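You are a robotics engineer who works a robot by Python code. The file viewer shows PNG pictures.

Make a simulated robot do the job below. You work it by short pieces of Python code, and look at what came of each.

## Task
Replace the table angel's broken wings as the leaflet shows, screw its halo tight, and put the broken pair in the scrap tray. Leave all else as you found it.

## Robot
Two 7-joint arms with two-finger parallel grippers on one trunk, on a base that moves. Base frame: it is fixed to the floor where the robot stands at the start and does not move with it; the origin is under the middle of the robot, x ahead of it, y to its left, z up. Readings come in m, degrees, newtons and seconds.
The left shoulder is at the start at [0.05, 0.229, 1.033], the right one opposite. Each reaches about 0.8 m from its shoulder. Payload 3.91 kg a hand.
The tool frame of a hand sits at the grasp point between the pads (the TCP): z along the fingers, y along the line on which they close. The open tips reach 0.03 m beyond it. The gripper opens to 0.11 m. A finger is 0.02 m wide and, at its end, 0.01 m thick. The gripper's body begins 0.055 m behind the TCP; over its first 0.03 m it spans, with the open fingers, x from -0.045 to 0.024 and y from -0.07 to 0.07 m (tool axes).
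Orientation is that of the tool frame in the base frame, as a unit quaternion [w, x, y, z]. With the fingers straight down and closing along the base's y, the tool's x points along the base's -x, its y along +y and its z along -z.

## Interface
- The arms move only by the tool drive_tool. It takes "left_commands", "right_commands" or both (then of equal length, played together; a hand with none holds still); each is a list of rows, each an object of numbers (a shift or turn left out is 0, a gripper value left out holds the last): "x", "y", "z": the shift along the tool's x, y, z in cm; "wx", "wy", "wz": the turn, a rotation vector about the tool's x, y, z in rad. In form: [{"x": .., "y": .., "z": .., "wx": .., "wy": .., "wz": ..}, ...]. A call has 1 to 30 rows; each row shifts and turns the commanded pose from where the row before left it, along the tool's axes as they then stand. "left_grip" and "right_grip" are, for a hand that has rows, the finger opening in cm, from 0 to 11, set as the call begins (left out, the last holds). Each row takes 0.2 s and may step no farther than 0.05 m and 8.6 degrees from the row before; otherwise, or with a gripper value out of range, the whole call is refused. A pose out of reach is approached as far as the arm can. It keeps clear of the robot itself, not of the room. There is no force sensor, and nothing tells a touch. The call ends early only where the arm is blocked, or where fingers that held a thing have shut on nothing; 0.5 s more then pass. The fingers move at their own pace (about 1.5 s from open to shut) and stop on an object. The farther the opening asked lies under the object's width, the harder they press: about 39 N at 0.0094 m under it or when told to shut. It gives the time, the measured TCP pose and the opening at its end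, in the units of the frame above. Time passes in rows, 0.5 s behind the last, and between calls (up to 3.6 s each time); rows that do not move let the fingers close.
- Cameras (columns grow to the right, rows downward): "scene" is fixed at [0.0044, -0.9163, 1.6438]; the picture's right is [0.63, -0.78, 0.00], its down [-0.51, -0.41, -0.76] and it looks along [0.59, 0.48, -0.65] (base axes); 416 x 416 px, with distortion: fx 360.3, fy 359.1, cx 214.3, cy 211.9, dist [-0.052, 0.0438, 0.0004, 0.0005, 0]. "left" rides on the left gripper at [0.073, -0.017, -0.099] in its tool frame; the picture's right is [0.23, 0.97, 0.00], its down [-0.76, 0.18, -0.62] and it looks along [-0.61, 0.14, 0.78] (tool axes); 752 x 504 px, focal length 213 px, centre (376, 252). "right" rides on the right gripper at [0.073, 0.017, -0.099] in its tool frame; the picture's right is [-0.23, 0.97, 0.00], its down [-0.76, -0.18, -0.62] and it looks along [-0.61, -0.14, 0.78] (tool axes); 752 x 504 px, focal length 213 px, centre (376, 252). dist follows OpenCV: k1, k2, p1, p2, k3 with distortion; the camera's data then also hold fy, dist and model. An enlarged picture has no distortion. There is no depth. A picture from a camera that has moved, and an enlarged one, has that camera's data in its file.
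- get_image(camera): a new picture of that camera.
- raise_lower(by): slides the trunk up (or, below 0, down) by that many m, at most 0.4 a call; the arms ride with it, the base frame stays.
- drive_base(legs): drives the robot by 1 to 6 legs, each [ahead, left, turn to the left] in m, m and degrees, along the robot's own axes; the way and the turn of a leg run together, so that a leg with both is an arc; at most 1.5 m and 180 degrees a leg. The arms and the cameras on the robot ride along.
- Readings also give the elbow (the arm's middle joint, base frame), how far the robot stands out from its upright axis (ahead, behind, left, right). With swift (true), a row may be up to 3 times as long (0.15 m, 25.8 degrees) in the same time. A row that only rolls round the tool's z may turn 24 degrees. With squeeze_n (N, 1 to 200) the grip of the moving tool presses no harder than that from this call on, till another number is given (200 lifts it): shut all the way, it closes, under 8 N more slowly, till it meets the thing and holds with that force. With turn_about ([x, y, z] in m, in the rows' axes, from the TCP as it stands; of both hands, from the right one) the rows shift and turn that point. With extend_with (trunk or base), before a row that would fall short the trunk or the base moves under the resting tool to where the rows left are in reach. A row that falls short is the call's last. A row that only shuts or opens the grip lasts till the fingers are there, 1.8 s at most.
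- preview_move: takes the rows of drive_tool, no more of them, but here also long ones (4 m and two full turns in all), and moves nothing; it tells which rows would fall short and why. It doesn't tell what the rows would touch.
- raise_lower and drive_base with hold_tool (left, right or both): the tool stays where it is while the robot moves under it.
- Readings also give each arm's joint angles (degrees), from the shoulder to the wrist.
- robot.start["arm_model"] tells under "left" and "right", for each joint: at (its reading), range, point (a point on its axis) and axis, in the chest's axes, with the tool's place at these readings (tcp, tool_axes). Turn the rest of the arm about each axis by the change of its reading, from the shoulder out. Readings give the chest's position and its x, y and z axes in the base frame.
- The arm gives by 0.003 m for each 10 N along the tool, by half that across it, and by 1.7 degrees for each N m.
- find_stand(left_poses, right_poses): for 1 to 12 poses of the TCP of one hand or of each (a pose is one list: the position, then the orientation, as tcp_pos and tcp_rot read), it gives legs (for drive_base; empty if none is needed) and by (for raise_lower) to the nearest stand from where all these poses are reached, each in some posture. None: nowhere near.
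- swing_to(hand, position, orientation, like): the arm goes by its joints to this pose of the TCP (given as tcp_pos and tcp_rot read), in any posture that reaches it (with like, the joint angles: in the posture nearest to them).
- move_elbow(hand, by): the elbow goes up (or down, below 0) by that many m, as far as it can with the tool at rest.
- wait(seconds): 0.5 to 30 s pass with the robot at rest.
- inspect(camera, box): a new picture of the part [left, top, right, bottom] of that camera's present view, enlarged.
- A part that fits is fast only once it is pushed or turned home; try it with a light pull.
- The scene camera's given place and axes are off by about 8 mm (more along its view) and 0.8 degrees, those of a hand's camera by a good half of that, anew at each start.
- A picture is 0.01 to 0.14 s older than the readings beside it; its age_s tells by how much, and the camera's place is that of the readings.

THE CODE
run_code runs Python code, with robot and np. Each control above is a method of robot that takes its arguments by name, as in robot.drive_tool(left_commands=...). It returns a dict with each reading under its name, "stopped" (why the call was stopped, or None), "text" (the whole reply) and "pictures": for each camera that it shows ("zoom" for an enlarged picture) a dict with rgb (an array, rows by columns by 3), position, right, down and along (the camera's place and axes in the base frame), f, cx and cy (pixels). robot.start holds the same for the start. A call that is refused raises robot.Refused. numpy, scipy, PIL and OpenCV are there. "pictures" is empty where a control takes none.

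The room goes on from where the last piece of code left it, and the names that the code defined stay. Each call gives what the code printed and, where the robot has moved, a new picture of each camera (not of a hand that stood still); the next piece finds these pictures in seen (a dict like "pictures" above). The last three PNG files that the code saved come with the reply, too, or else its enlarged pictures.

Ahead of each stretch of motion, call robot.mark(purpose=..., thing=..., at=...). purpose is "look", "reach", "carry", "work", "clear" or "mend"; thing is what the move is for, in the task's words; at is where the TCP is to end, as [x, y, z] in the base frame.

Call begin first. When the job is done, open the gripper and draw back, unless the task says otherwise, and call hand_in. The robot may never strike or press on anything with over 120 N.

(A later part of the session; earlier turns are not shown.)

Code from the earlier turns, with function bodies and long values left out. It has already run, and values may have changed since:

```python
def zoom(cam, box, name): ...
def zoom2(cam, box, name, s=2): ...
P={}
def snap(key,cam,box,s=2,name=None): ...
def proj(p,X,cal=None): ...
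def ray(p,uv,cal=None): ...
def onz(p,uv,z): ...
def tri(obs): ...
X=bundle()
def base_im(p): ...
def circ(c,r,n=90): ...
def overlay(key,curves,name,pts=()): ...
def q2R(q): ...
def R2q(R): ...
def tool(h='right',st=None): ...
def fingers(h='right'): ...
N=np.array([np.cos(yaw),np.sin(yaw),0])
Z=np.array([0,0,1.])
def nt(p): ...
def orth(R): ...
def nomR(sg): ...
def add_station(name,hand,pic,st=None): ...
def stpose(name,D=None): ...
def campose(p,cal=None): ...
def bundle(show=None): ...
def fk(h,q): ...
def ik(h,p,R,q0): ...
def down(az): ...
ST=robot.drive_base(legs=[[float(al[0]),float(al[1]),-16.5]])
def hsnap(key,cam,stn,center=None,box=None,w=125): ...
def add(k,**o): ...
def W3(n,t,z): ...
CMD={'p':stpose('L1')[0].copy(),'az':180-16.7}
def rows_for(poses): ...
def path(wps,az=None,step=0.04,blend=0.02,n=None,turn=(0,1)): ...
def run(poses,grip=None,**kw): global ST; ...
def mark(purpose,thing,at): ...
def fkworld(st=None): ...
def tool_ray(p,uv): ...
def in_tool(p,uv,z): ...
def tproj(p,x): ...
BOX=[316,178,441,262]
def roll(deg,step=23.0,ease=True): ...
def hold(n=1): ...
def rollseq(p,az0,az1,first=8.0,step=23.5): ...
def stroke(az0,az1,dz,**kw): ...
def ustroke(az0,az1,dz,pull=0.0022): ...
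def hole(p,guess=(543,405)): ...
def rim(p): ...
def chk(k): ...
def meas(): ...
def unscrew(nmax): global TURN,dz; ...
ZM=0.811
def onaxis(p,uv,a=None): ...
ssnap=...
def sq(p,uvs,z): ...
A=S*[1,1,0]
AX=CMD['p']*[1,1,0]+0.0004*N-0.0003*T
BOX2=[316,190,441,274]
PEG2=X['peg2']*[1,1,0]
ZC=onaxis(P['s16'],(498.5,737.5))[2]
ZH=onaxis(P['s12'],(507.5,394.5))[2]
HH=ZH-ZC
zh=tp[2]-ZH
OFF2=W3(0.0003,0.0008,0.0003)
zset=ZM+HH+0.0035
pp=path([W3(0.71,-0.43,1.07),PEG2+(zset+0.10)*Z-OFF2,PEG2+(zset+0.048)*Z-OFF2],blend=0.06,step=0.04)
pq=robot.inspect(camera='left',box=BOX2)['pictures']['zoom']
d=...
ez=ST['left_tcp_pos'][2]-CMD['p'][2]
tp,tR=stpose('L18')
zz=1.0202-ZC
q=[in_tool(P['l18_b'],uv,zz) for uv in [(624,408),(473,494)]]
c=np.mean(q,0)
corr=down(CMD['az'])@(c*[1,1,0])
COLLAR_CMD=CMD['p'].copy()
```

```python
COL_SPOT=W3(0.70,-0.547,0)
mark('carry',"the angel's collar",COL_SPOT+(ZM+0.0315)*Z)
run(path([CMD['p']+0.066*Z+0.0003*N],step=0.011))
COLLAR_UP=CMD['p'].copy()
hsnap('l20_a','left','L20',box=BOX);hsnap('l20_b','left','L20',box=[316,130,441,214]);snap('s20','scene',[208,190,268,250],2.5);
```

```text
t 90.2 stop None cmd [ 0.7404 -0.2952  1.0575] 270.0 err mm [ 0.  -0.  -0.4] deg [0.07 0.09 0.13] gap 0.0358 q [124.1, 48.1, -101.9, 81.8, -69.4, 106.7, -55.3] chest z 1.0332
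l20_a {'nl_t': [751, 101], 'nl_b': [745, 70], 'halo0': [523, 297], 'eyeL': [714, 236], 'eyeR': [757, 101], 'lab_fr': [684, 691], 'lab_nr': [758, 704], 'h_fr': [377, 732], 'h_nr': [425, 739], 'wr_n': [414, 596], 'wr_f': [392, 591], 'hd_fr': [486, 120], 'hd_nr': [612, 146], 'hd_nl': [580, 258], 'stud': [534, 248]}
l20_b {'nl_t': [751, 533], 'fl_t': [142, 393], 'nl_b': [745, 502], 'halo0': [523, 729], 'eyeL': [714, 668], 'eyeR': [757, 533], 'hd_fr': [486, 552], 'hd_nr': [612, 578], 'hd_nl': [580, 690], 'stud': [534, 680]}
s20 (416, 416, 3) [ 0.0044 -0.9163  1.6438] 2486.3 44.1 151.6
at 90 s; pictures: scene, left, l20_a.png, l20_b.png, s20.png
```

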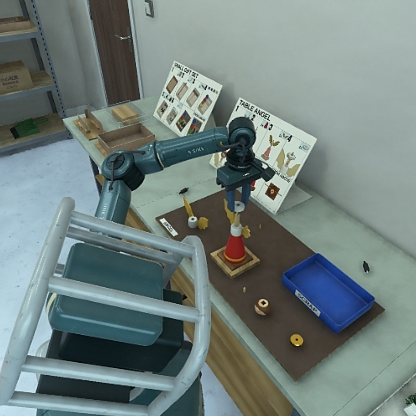

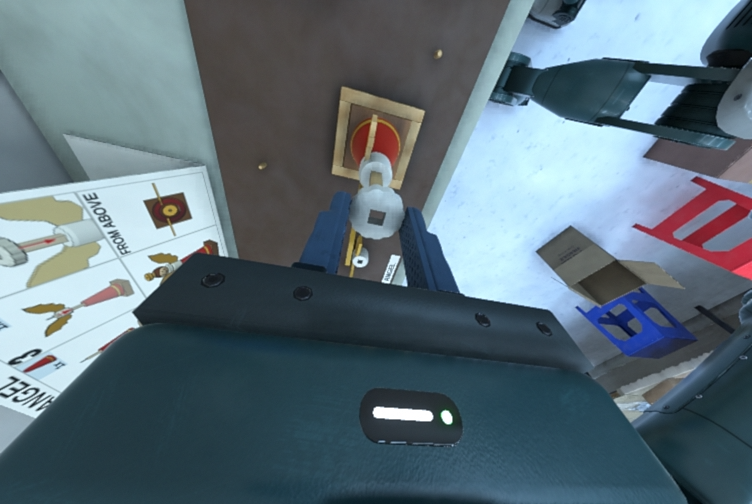

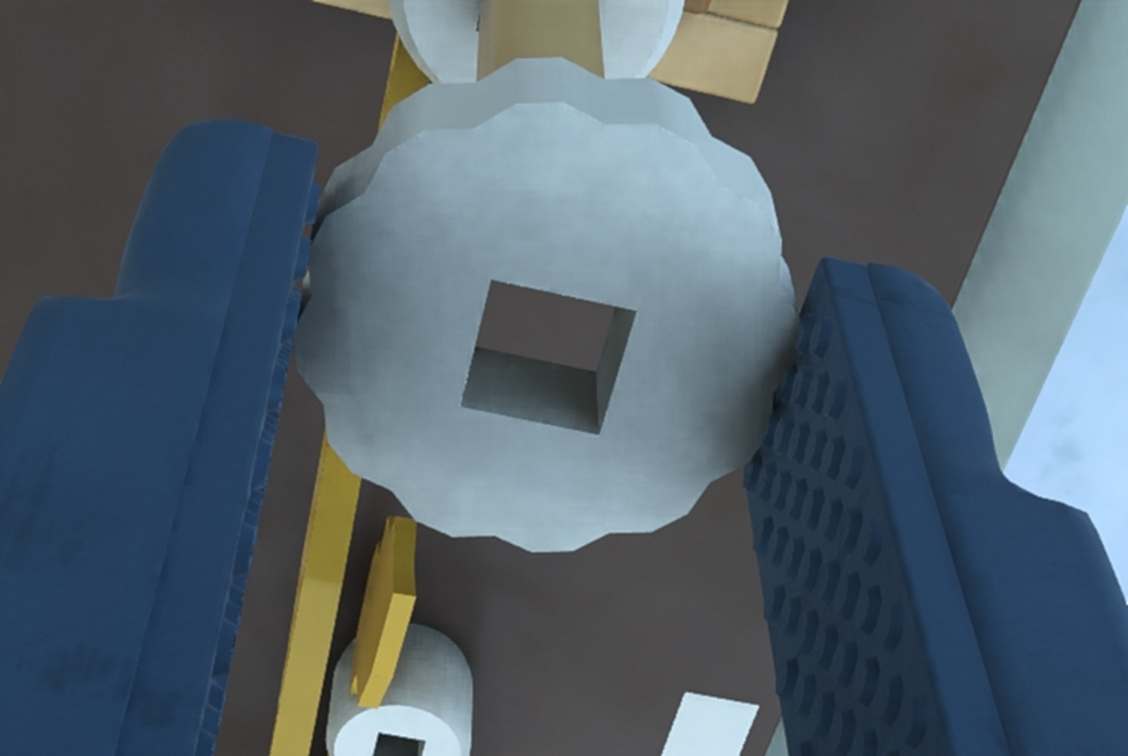

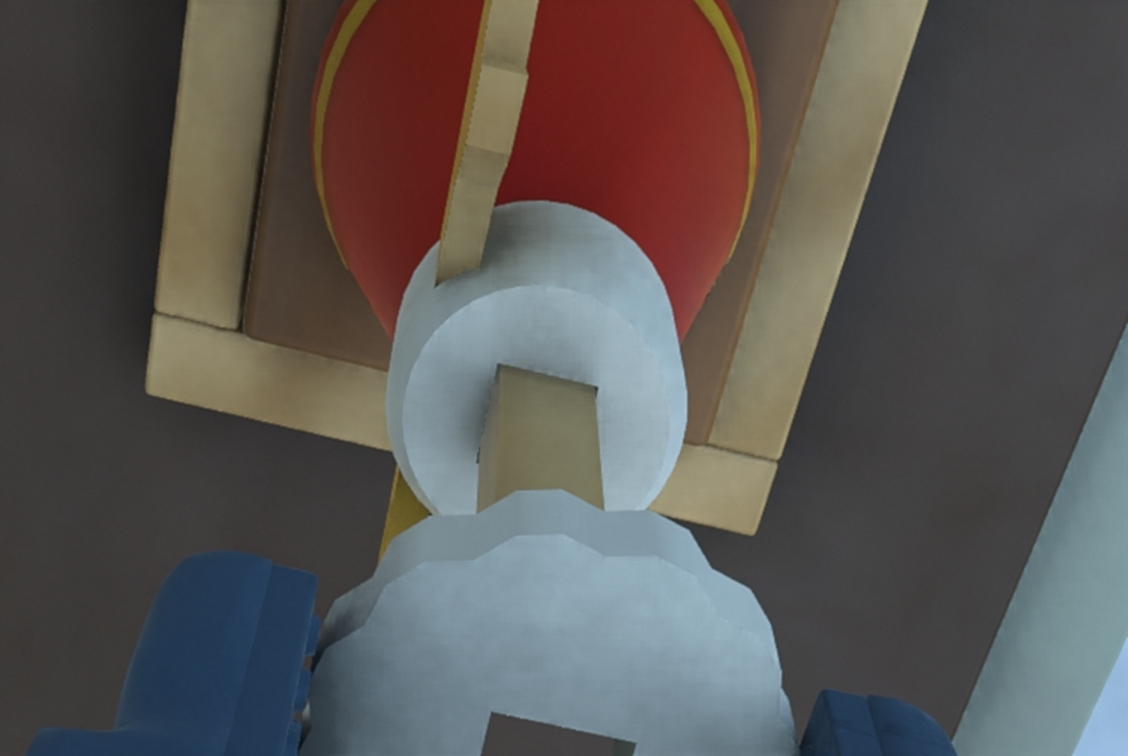

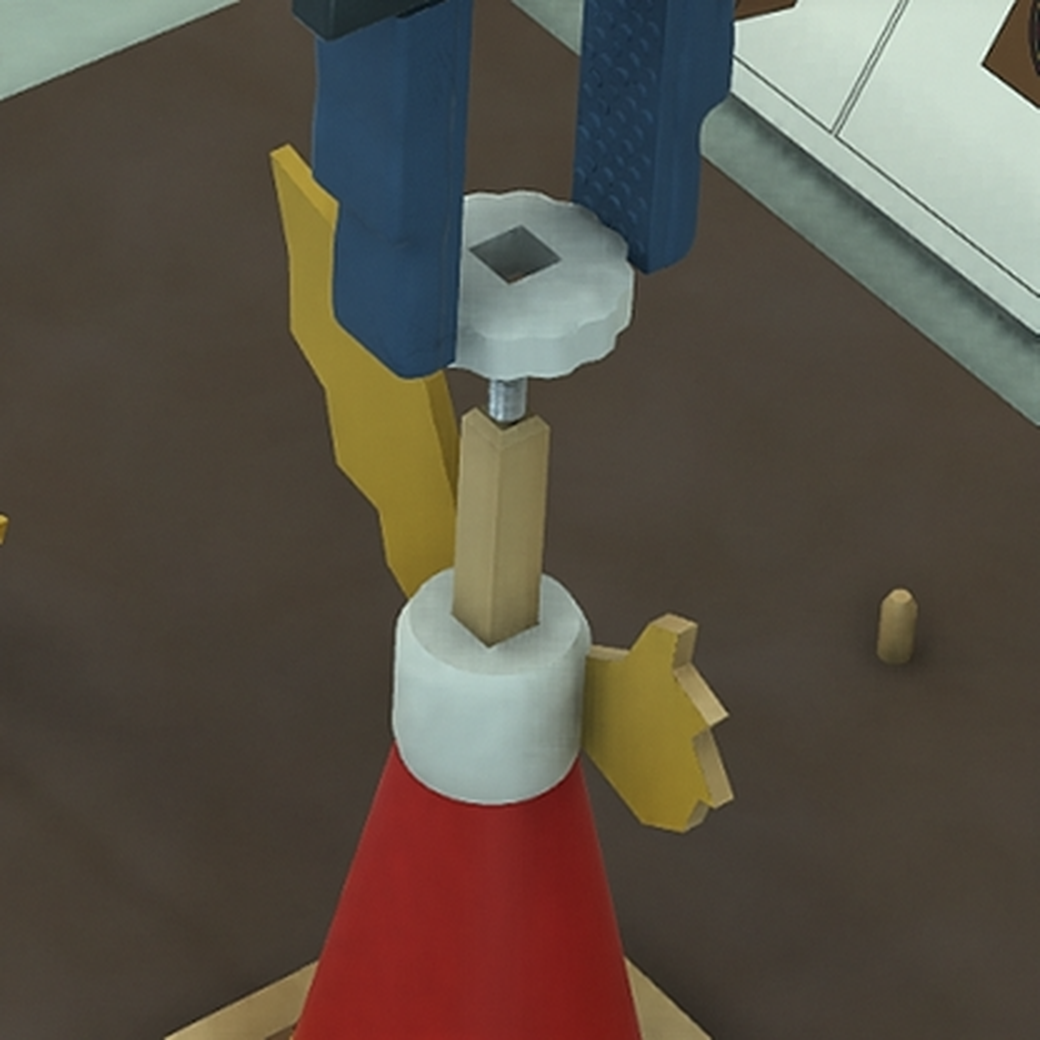

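```python
ZW=onaxis(P['s20'],(495.5,618))[2]; print('hub top',ZW,ZC-ZW)
sq(P['l20_a'],[(491,279),(636,310),(599,435),(461,405)],0.0233)
zset=COLLAR_CMD[2]-ZW+0.8113
run(path([W3(0.715,-0.44,1.055),COL_SPOT+(zset+0.09)*Z,COL_SPOT+(zset+0.012)*Z],blend=0.07,step=0.04)+[(COL_SPOT+(zset+d)*Z,CMD['az']) for d in (0.007,0.0035,0.001,-0.0007)])
COLLAR_PARK=CMD['p'].copy()
hsnap('l21_a','left','L21',box=BOX);ssnap('s21',COL_SPOT+(ZM+0.02)*Z);
```

```text
hub top 0.956226986276518 0.012036802529454382
centre mm [ 0.2523  0.1252 23.3   ] sides [10.5706 10.6842 10.552  10.5193] angles [-0.1586 -0.4326  0.7377 -0.5453] -0.0996750924477503
t 94.0 stop None cmd [ 0.7    -0.547   0.8459] 270.0 err mm [0.1 0.6 0.2] deg [0.   0.   0.13] gap 0.0358 q [106.0, 20.9, -109.1, 98.0, -76.6, 75.2, -16.8] chest z 1.0335
l21_a {}
s21 (416, 416, 3) [ 0.0044 -0.9163  1.6438] 2448.7 -248.4 -554.6
at 94 s; pictures: scene, left, l21_a.png, s21.png
```

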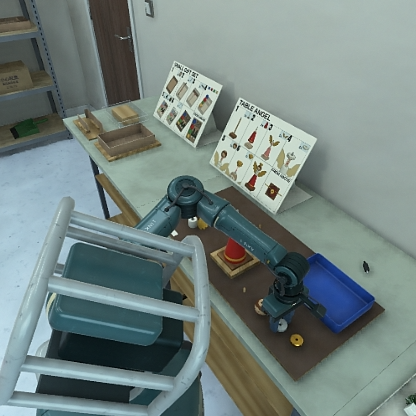

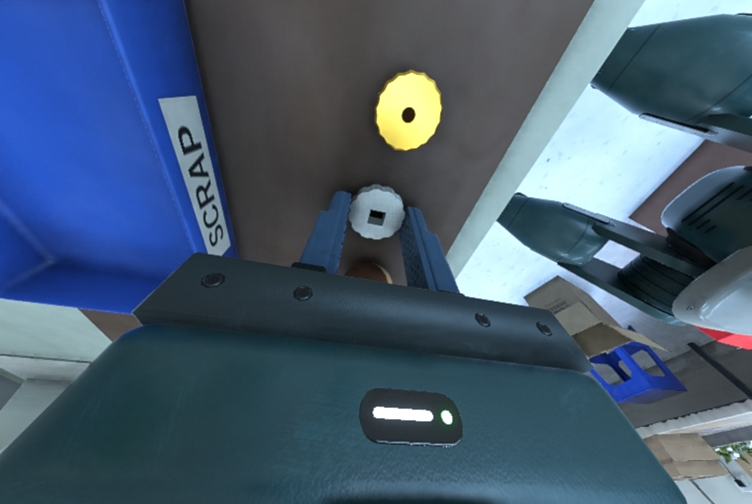

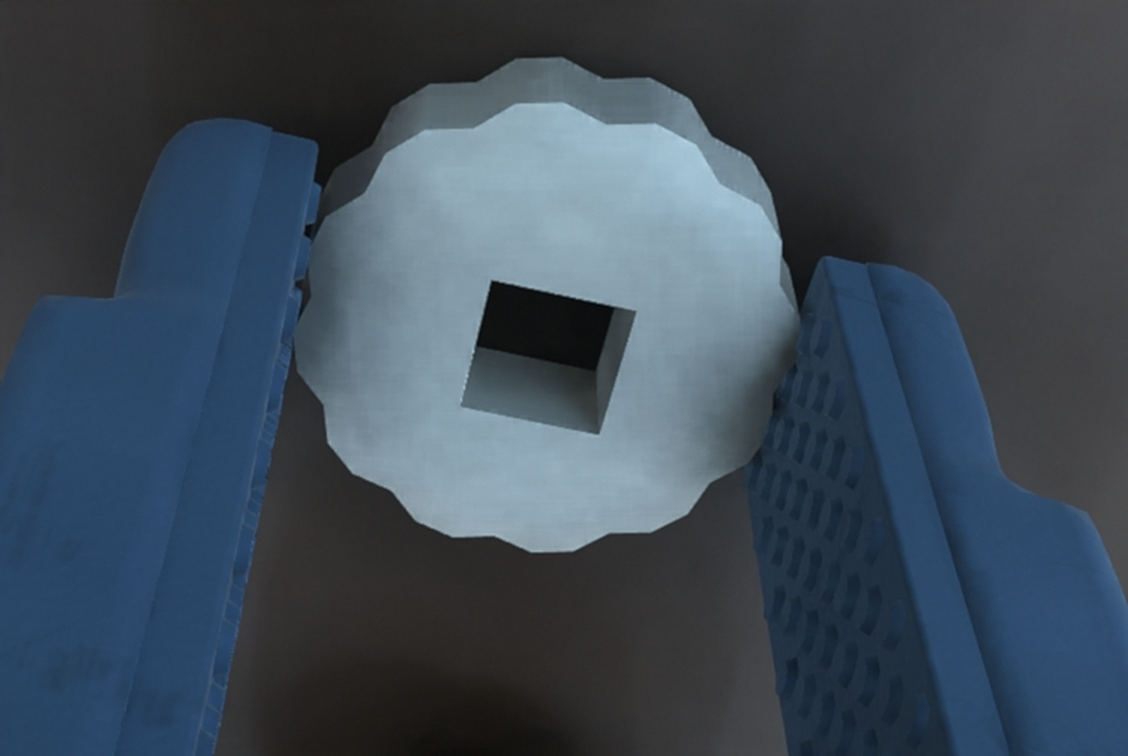

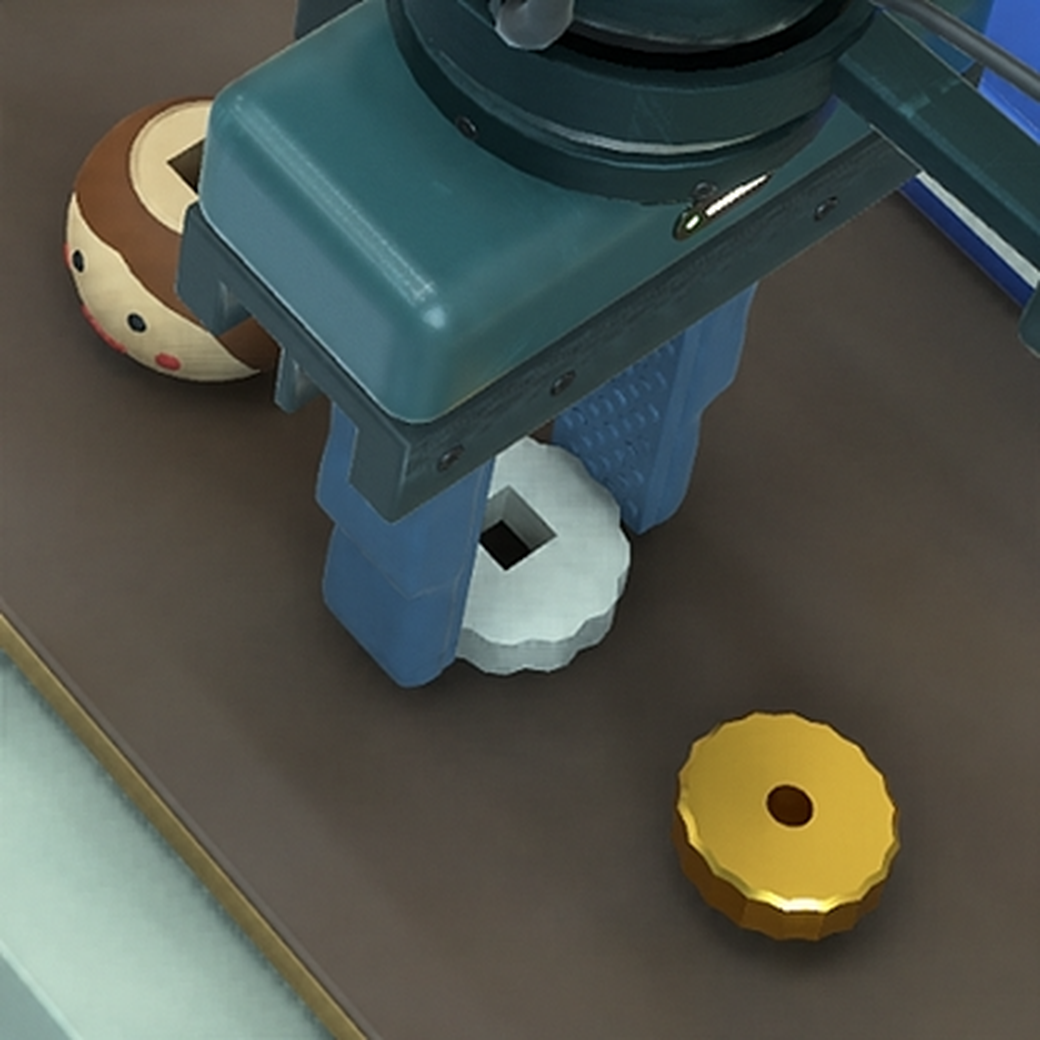

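```python
hsnap('l21_h','left','L21',box=[346,68,471,152])
AX=COLLAR_UP*[1,1,0]
mark('reach',"the broken wings",A+0.970*Z)
run(hold()+path([CMD['p']+0.11*Z,W3(0.725,-0.42,1.062),AX+1.062*Z,AX+0.997*Z],blend=0.06,step=0.04),grip=5.0)
hsnap('l22_b','left','L22',box=[316,150,441,234]);snap('s22','scene',[208,190,268,250],2.5);ssnap('s22b',COL_SPOT+(ZM+0.02)*Z);
```

```text
l21_h {}
t 98.3 stop None cmd [ 0.7404 -0.2952  0.997 ] 270.0 err mm [ 0.2  2.2 -0.4] deg [0.   0.   0.13] gap 0.0504 q [119.9, 51.8, -104.8, 88.9, -72.0, 99.4, -53.5] chest z 1.0317
l22_b {'nl_t': [791, 497], 'fl_t': [78, 339], 'nl_b': [783, 456], 'eyeR': [853, 689]}
s22 (416, 416, 3) [ 0.0044 -0.9163  1.6438] 2486.3 44.1 151.6
s22b (416, 416, 3) [ 0.0044 -0.9163  1.6438] 2448.7 -248.4 -554.6
at 98 s; pictures: scene, left, l22_b.png, s22.png, s22b.png
```

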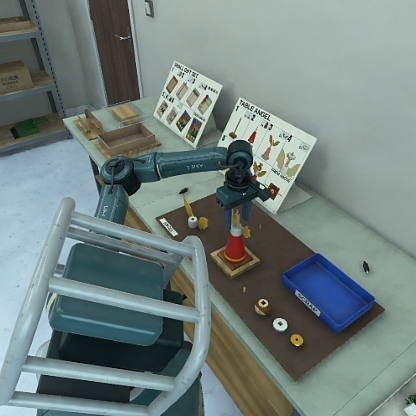

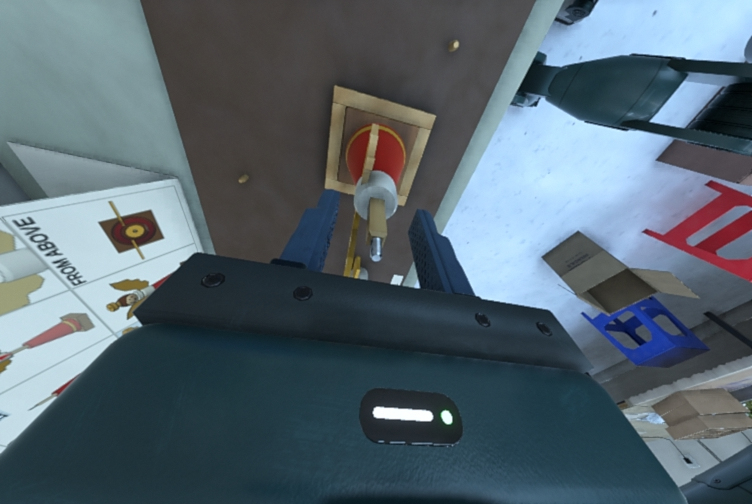

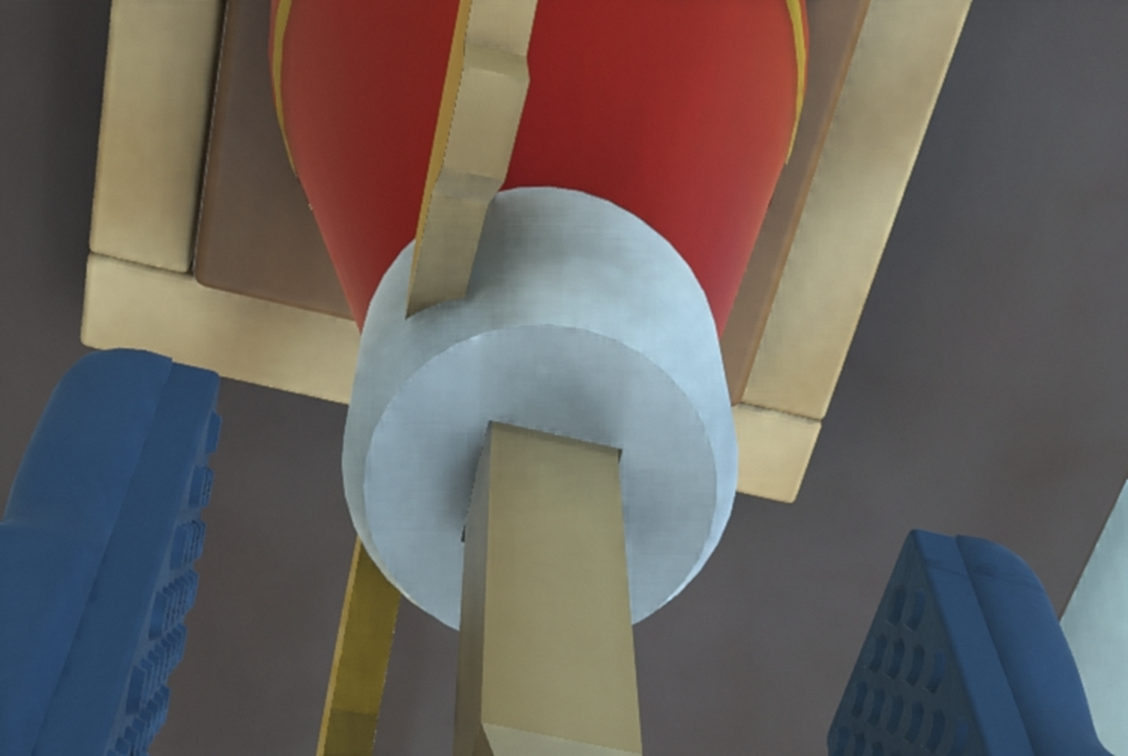

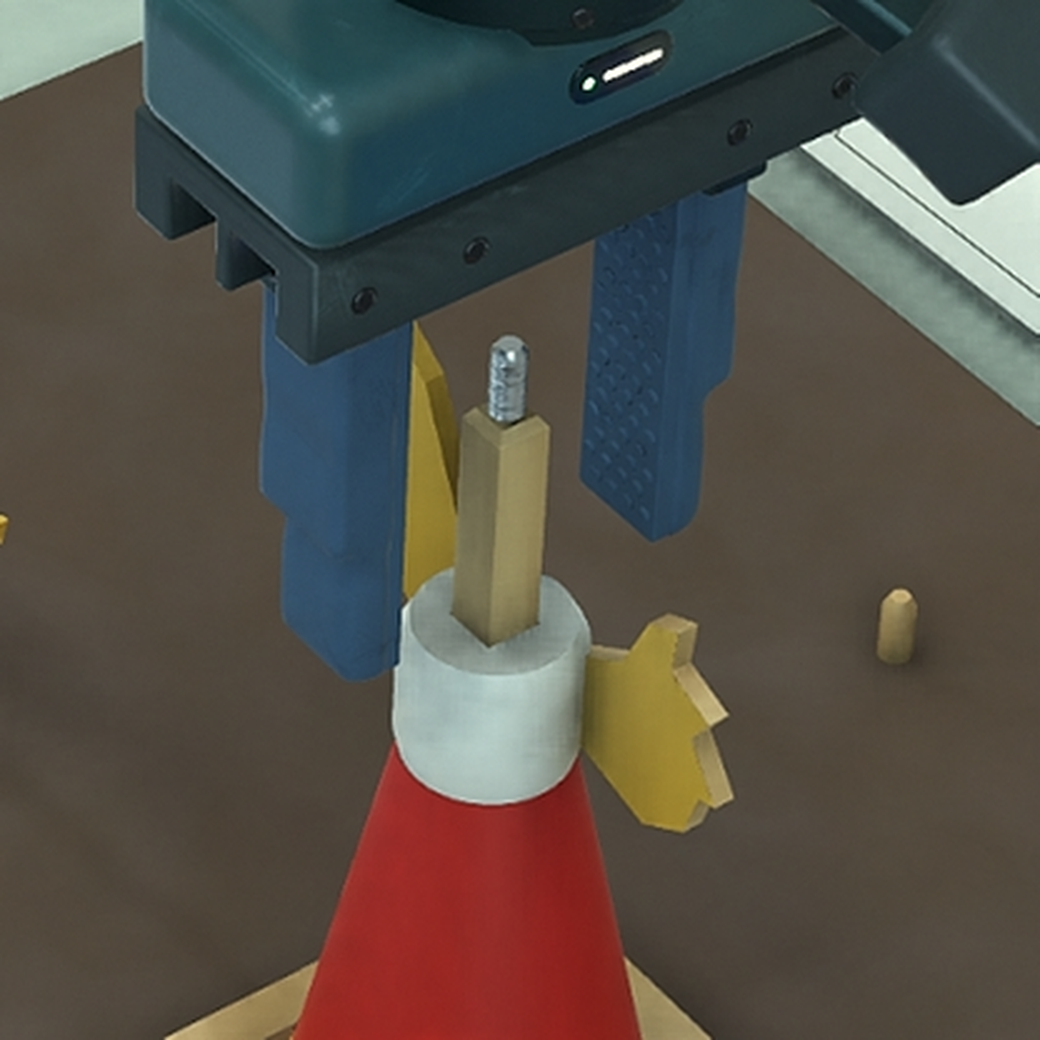

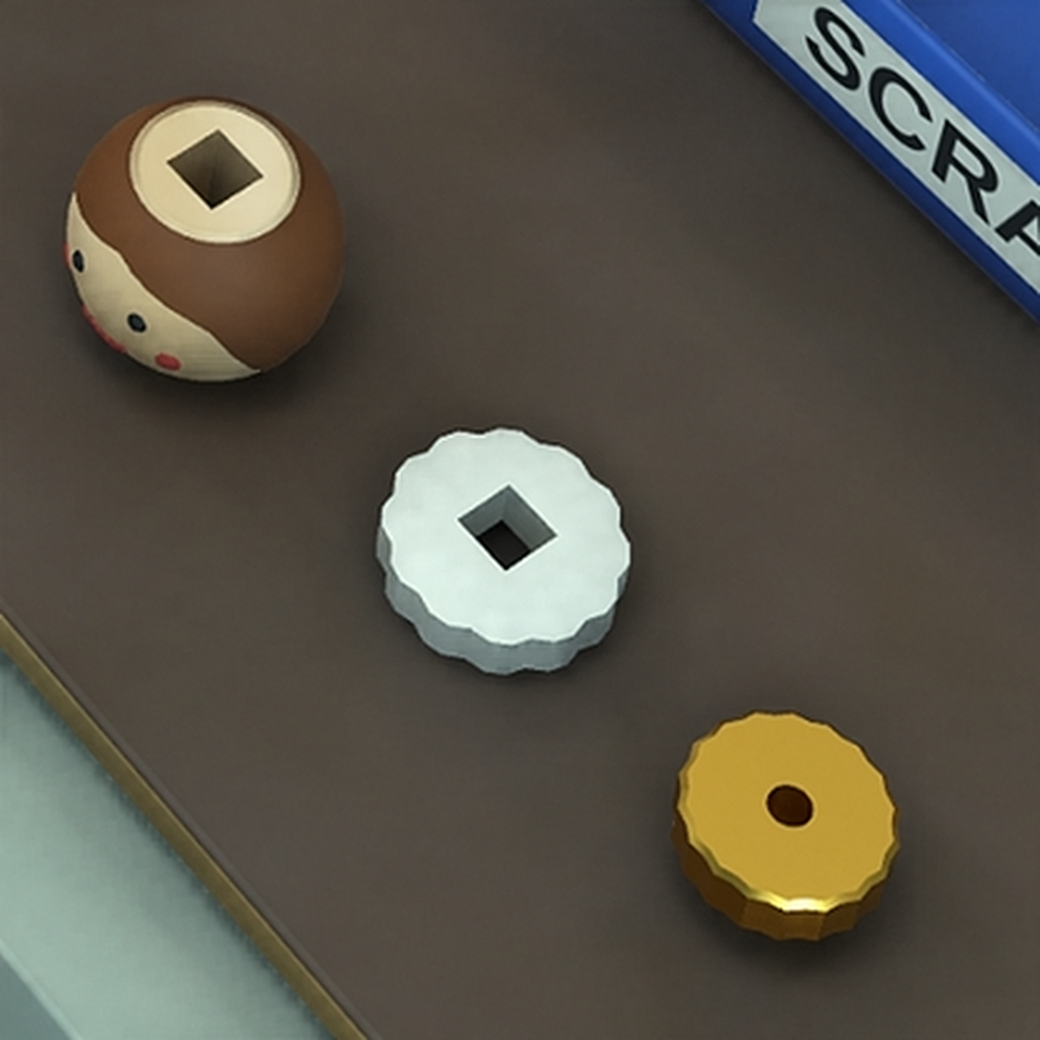

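```python
tp,tR=stpose('L22'); zz=0.9969-ZW
c=np.mean([in_tool(P['l22_b'],uv,zz) for uv in [(623,450),(461,540)]],0); print(c*1000,nt(tp))
corr=down(CMD['az'])@(c*[1,1,0]); print(nt(corr)*1000)
run(path([CMD['p']*[1,1,0]+corr+0.970*Z],step=0.009))
run(hold(2),grip=0.0)
HUB_CMD=CMD['p'].copy()
hsnap('l23_a','left','L23',box=BOX);snap('s23','scene',[208,190,268,250],2.5);
```

```text
[ 0.6289 -0.3377 40.673 ] [ 0.7403 -0.2931  0.9963]
[ 0.3377 -0.6289  0.    ]
t 99.4 stop None cmd [ 0.7408 -0.2958  0.97  ] 270.0 err mm [-0.3  0.1  0.5] deg [0.   0.   0.13] gap 0.0504 q [117.3, 52.9, -105.4, 91.2, -73.7, 96.4, -52.7] chest z 1.0317
t 100.4 stop None cmd [ 0.7408 -0.2958  0.97  ] 270.0 err mm [-0.3  0.1  0.3] deg [0.   0.   0.13] gap 0.0304 q [117.3, 52.9, -105.4, 91.2, -73.7, 96.4, -52.7] chest z 1.0317
l23_a {'nl_t': [807, 342], 'fl_t': [42, 178], 'nl_b': [797, 294], 'eyeR': [906, 722]}
s23 (416, 416, 3) [ 0.0044 -0.9163  1.6438] 2486.3 44.1 151.6
at 100 s; pictures: scene, left, l23_a.png, s23.png
```

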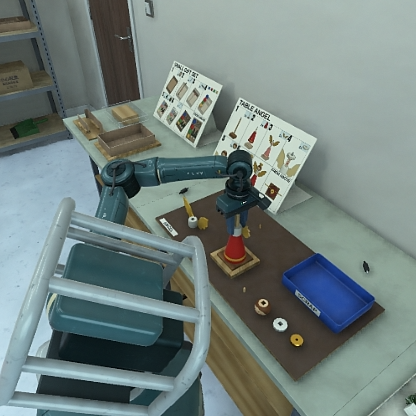

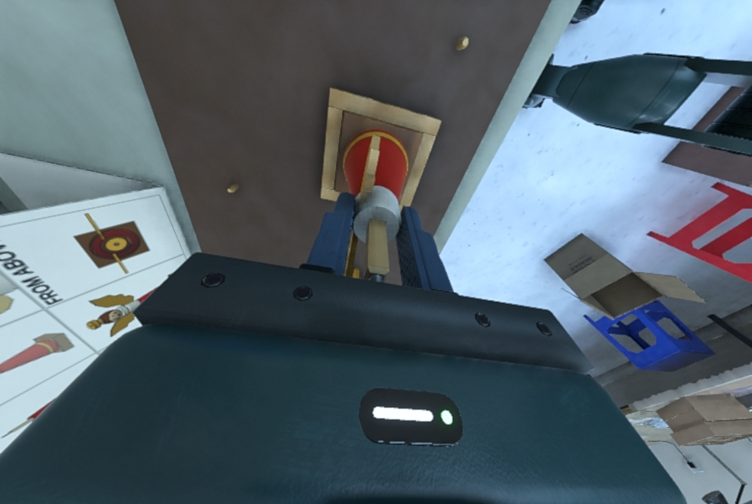

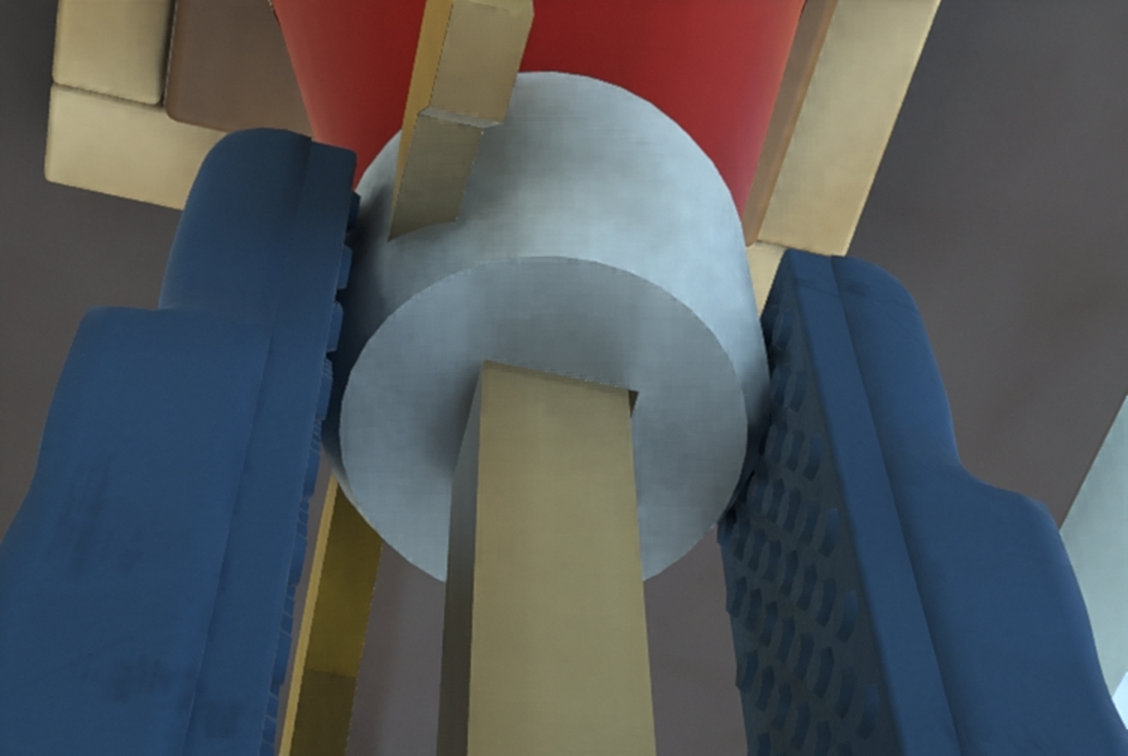

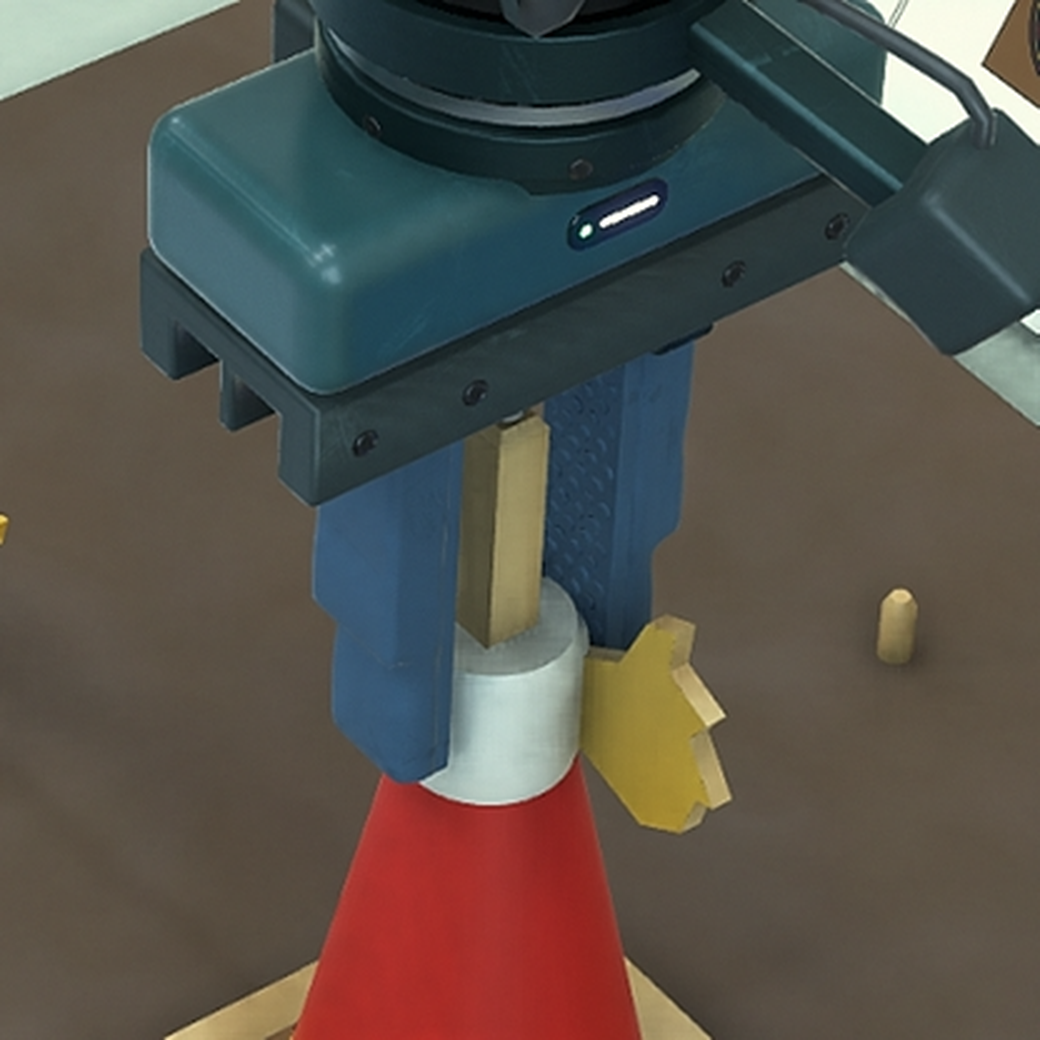

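```python
tc=tri([('s_all',(572,468)),('r1_a',(246,613))]); print(nt(tc))
cs=np.array([nt(onz(P['s_all'],uv,tc[2])) for uv in [(572,468),(722,377),(974,573),(812,696)]]); print(cs,cs.mean(0))
TRAY=W3(0.85,-0.555,0)
mark('carry',"the broken wings",TRAY+0.856*Z)
run(path([CMD['p']+0.100*Z+0.0002*N],step=0.012))
HUB_UP=CMD['p'].copy()
hsnap('l24_a','left','L24',box=BOX);hsnap('l24_b','left','L24',box=[316,120,441,204]);snap('s24','scene',[208,186,268,246],2.5);
pp=path([W3(0.81,-0.47,1.06),TRAY+0.95*Z,TRAY+0.868*Z],blend=0.07,step=0.04)
print(robot.preview_move(left_commands=rows_for(pp+[(TRAY+0.853*Z,CMD['az'])]))['text'])
```

```text
[ 0.802  -0.4405  0.8499]
[[ 0.8005 -0.441   0.8499]
 [ 0.9441 -0.4396  0.8499]
 [ 0.9489 -0.6445  0.8499]
 [ 0.7985 -0.6455  0.8499]] [ 0.873  -0.5427  0.8499]
t 103.1 stop None cmd [ 0.741  -0.2958  1.07  ] 270.0 err mm [-0.   0.5  0. ] deg [0.07 0.09 0.13] gap 0.0304 q [125.3, 47.1, -101.9, 80.1, -68.7, 108.0, -55.8] chest z 1.032
l24_a {'nl_t': [746, 75], 'nl_b': [740, 45], 'halo0': [526, 224], 'eyeL': [706, 179], 'eyeR': [747, 49], 'lab_fr': [680, 658], 'lab_nr': [753, 671], 'h_nl': [418, 737], 'h_fl': [372, 729], 'h_fr': [381, 695], 'h_nr': [427, 703], 'wr_n': [418, 555], 'wr_f': [396, 550], 'owl_n': [298, 713], 'owl_f': [263, 707], 'hd_fr': [491, 62], 'hd_nr': [610, 87], 'hd_nl': [579, 195], 'stud': [537, 181]}
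l24_b {'nl_t': [746, 597], 'fl_t': [155, 458], 'nl_b': [740, 567], 'halo0': [526, 746], 'eyeL': [706, 701], 'eyeR': [747, 571], 'hd_fr': [491, 584], 'hd_nr': [610, 609], 'hd_nl': [579, 717], 'stud': [537, 703]}
s24 (416, 416, 3) [ 0.0044 -0.9163  1.6438] 2486.3 44.1 179.4
every row is in reach
at 103 s; pictures: scene, left, l24_a.png, l24_b.png, s24.png
```

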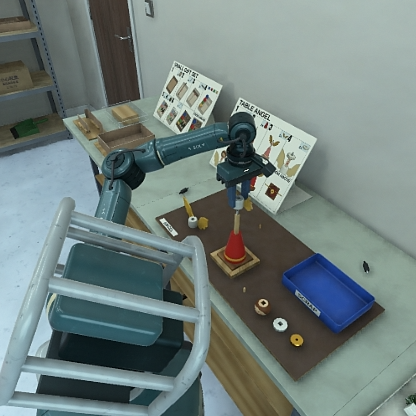

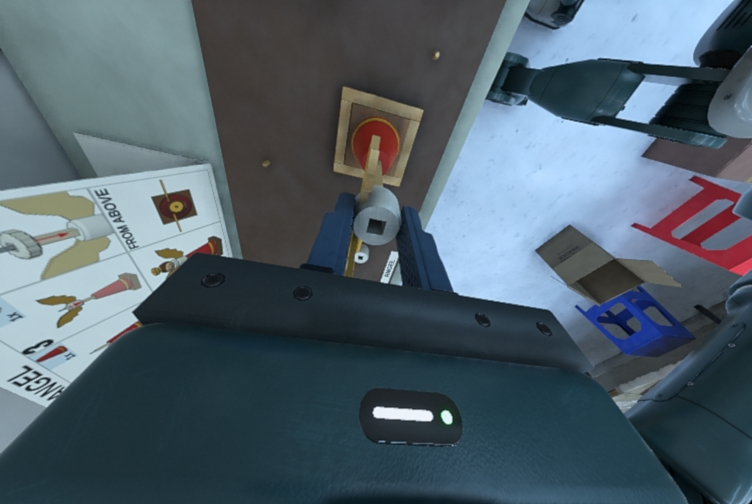

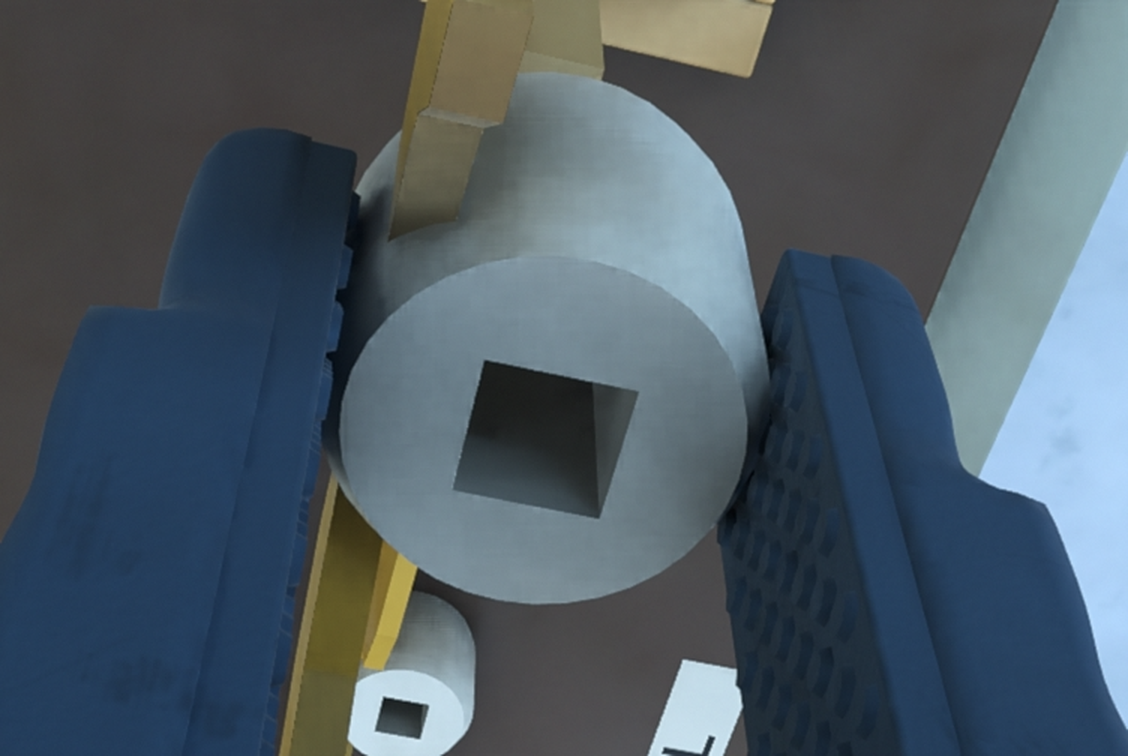

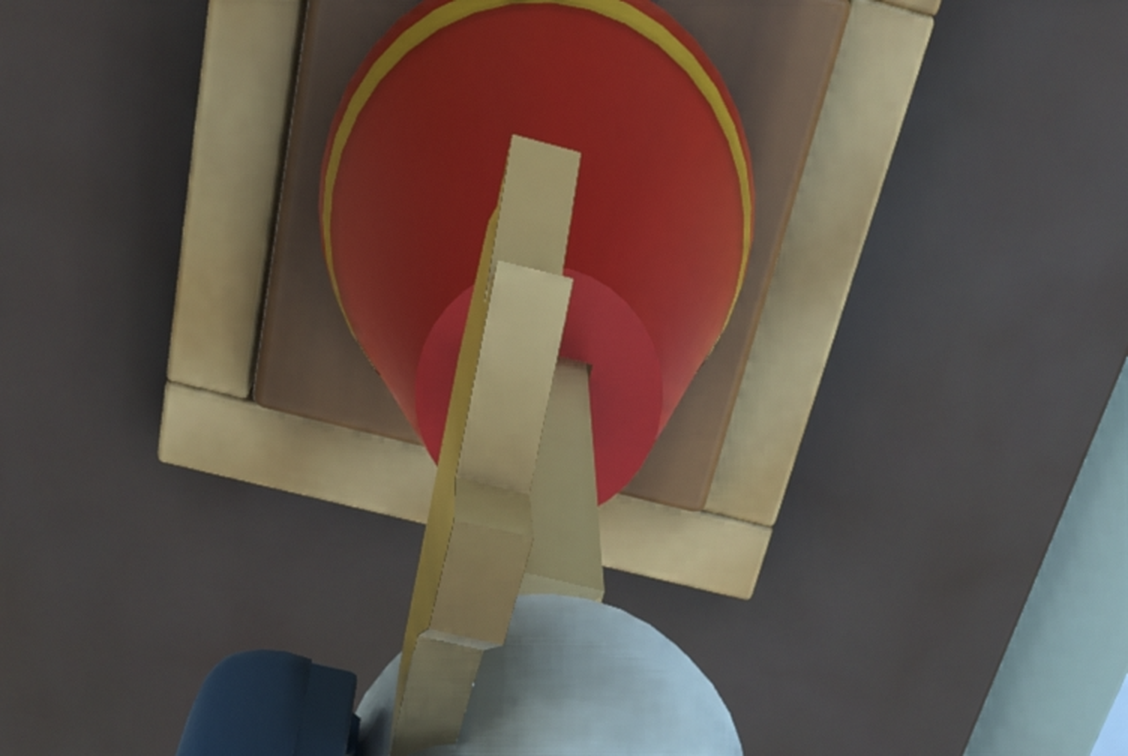

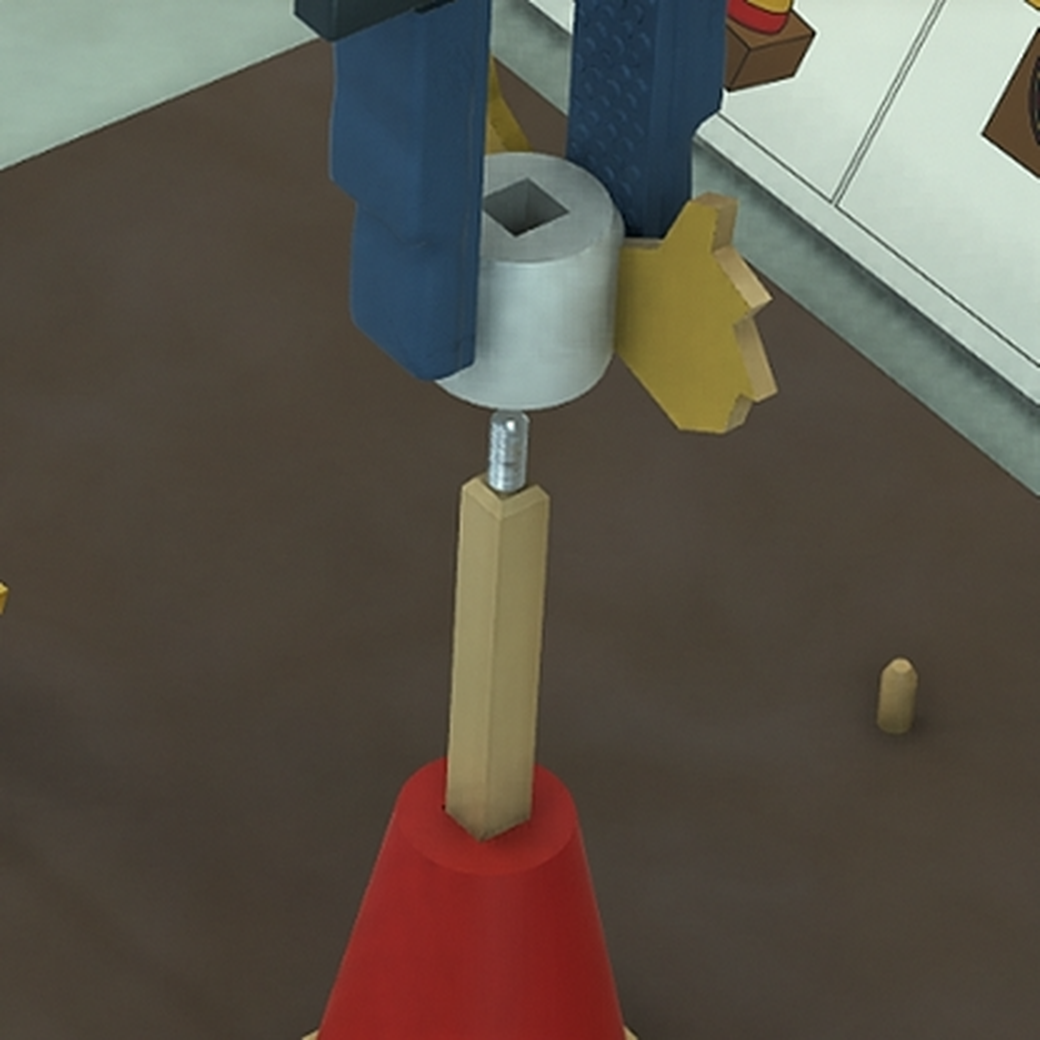

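```python
ZS=onaxis(P['s24'],(488,812))[2]; print('skirt top',ZS,ZW-ZS)
sq(P['l24_a'],[(484,360),(639,392),(599,519),(452,489)],0.0138)
TRAY=W3(0.857,-0.558,0)
mark('carry',"the broken wings",TRAY+0.856*Z)
pp=path([W3(0.81,-0.47,1.065),TRAY+0.95*Z,TRAY+0.864*Z],blend=0.07,step=0.04)+[(TRAY+z*Z,CMD['az']) for z in (0.860,0.857,0.855)]
r=robot.preview_move(left_commands=rows_for(pp));print(r['text'])
if 'every row' in r['text']:
    run(pp); print(nt(np.array(ST['left_elbow'])))
    hsnap('l25_a','left','L25',box=[256,110,506,278]);ssnap('s25',TRAY+(ZM+0.03)*Z,90);
```

```text
skirt top 0.9281463335083175 0.028080652768200487
centre mm [-0.8595  0.0982 13.8   ] sides [10.7342 10.6799 10.6854 10.577 ] angles [-0.2048 -0.0218  0.3464 -0.2871] -0.041818026017706345
every row is in reach
t 106.9 stop None cmd [ 0.857 -0.558  0.855] 270.0 err mm [-0.5 -0.3  0.7] deg [0.   0.   0.13] gap 0.0304 q [97.2, 1.9, -105.1, 44.5, -74.4, 84.9, -48.8] chest z 1.0333
[ 0.6191 -0.3757  1.0679]
l25_a {}
s25 (416, 416, 3) [ 0.0044 -0.9163  1.6438] 1634.7 -312.4 -173.9
at 107 s; pictures: scene, left, l25_a.png, s25.png
```

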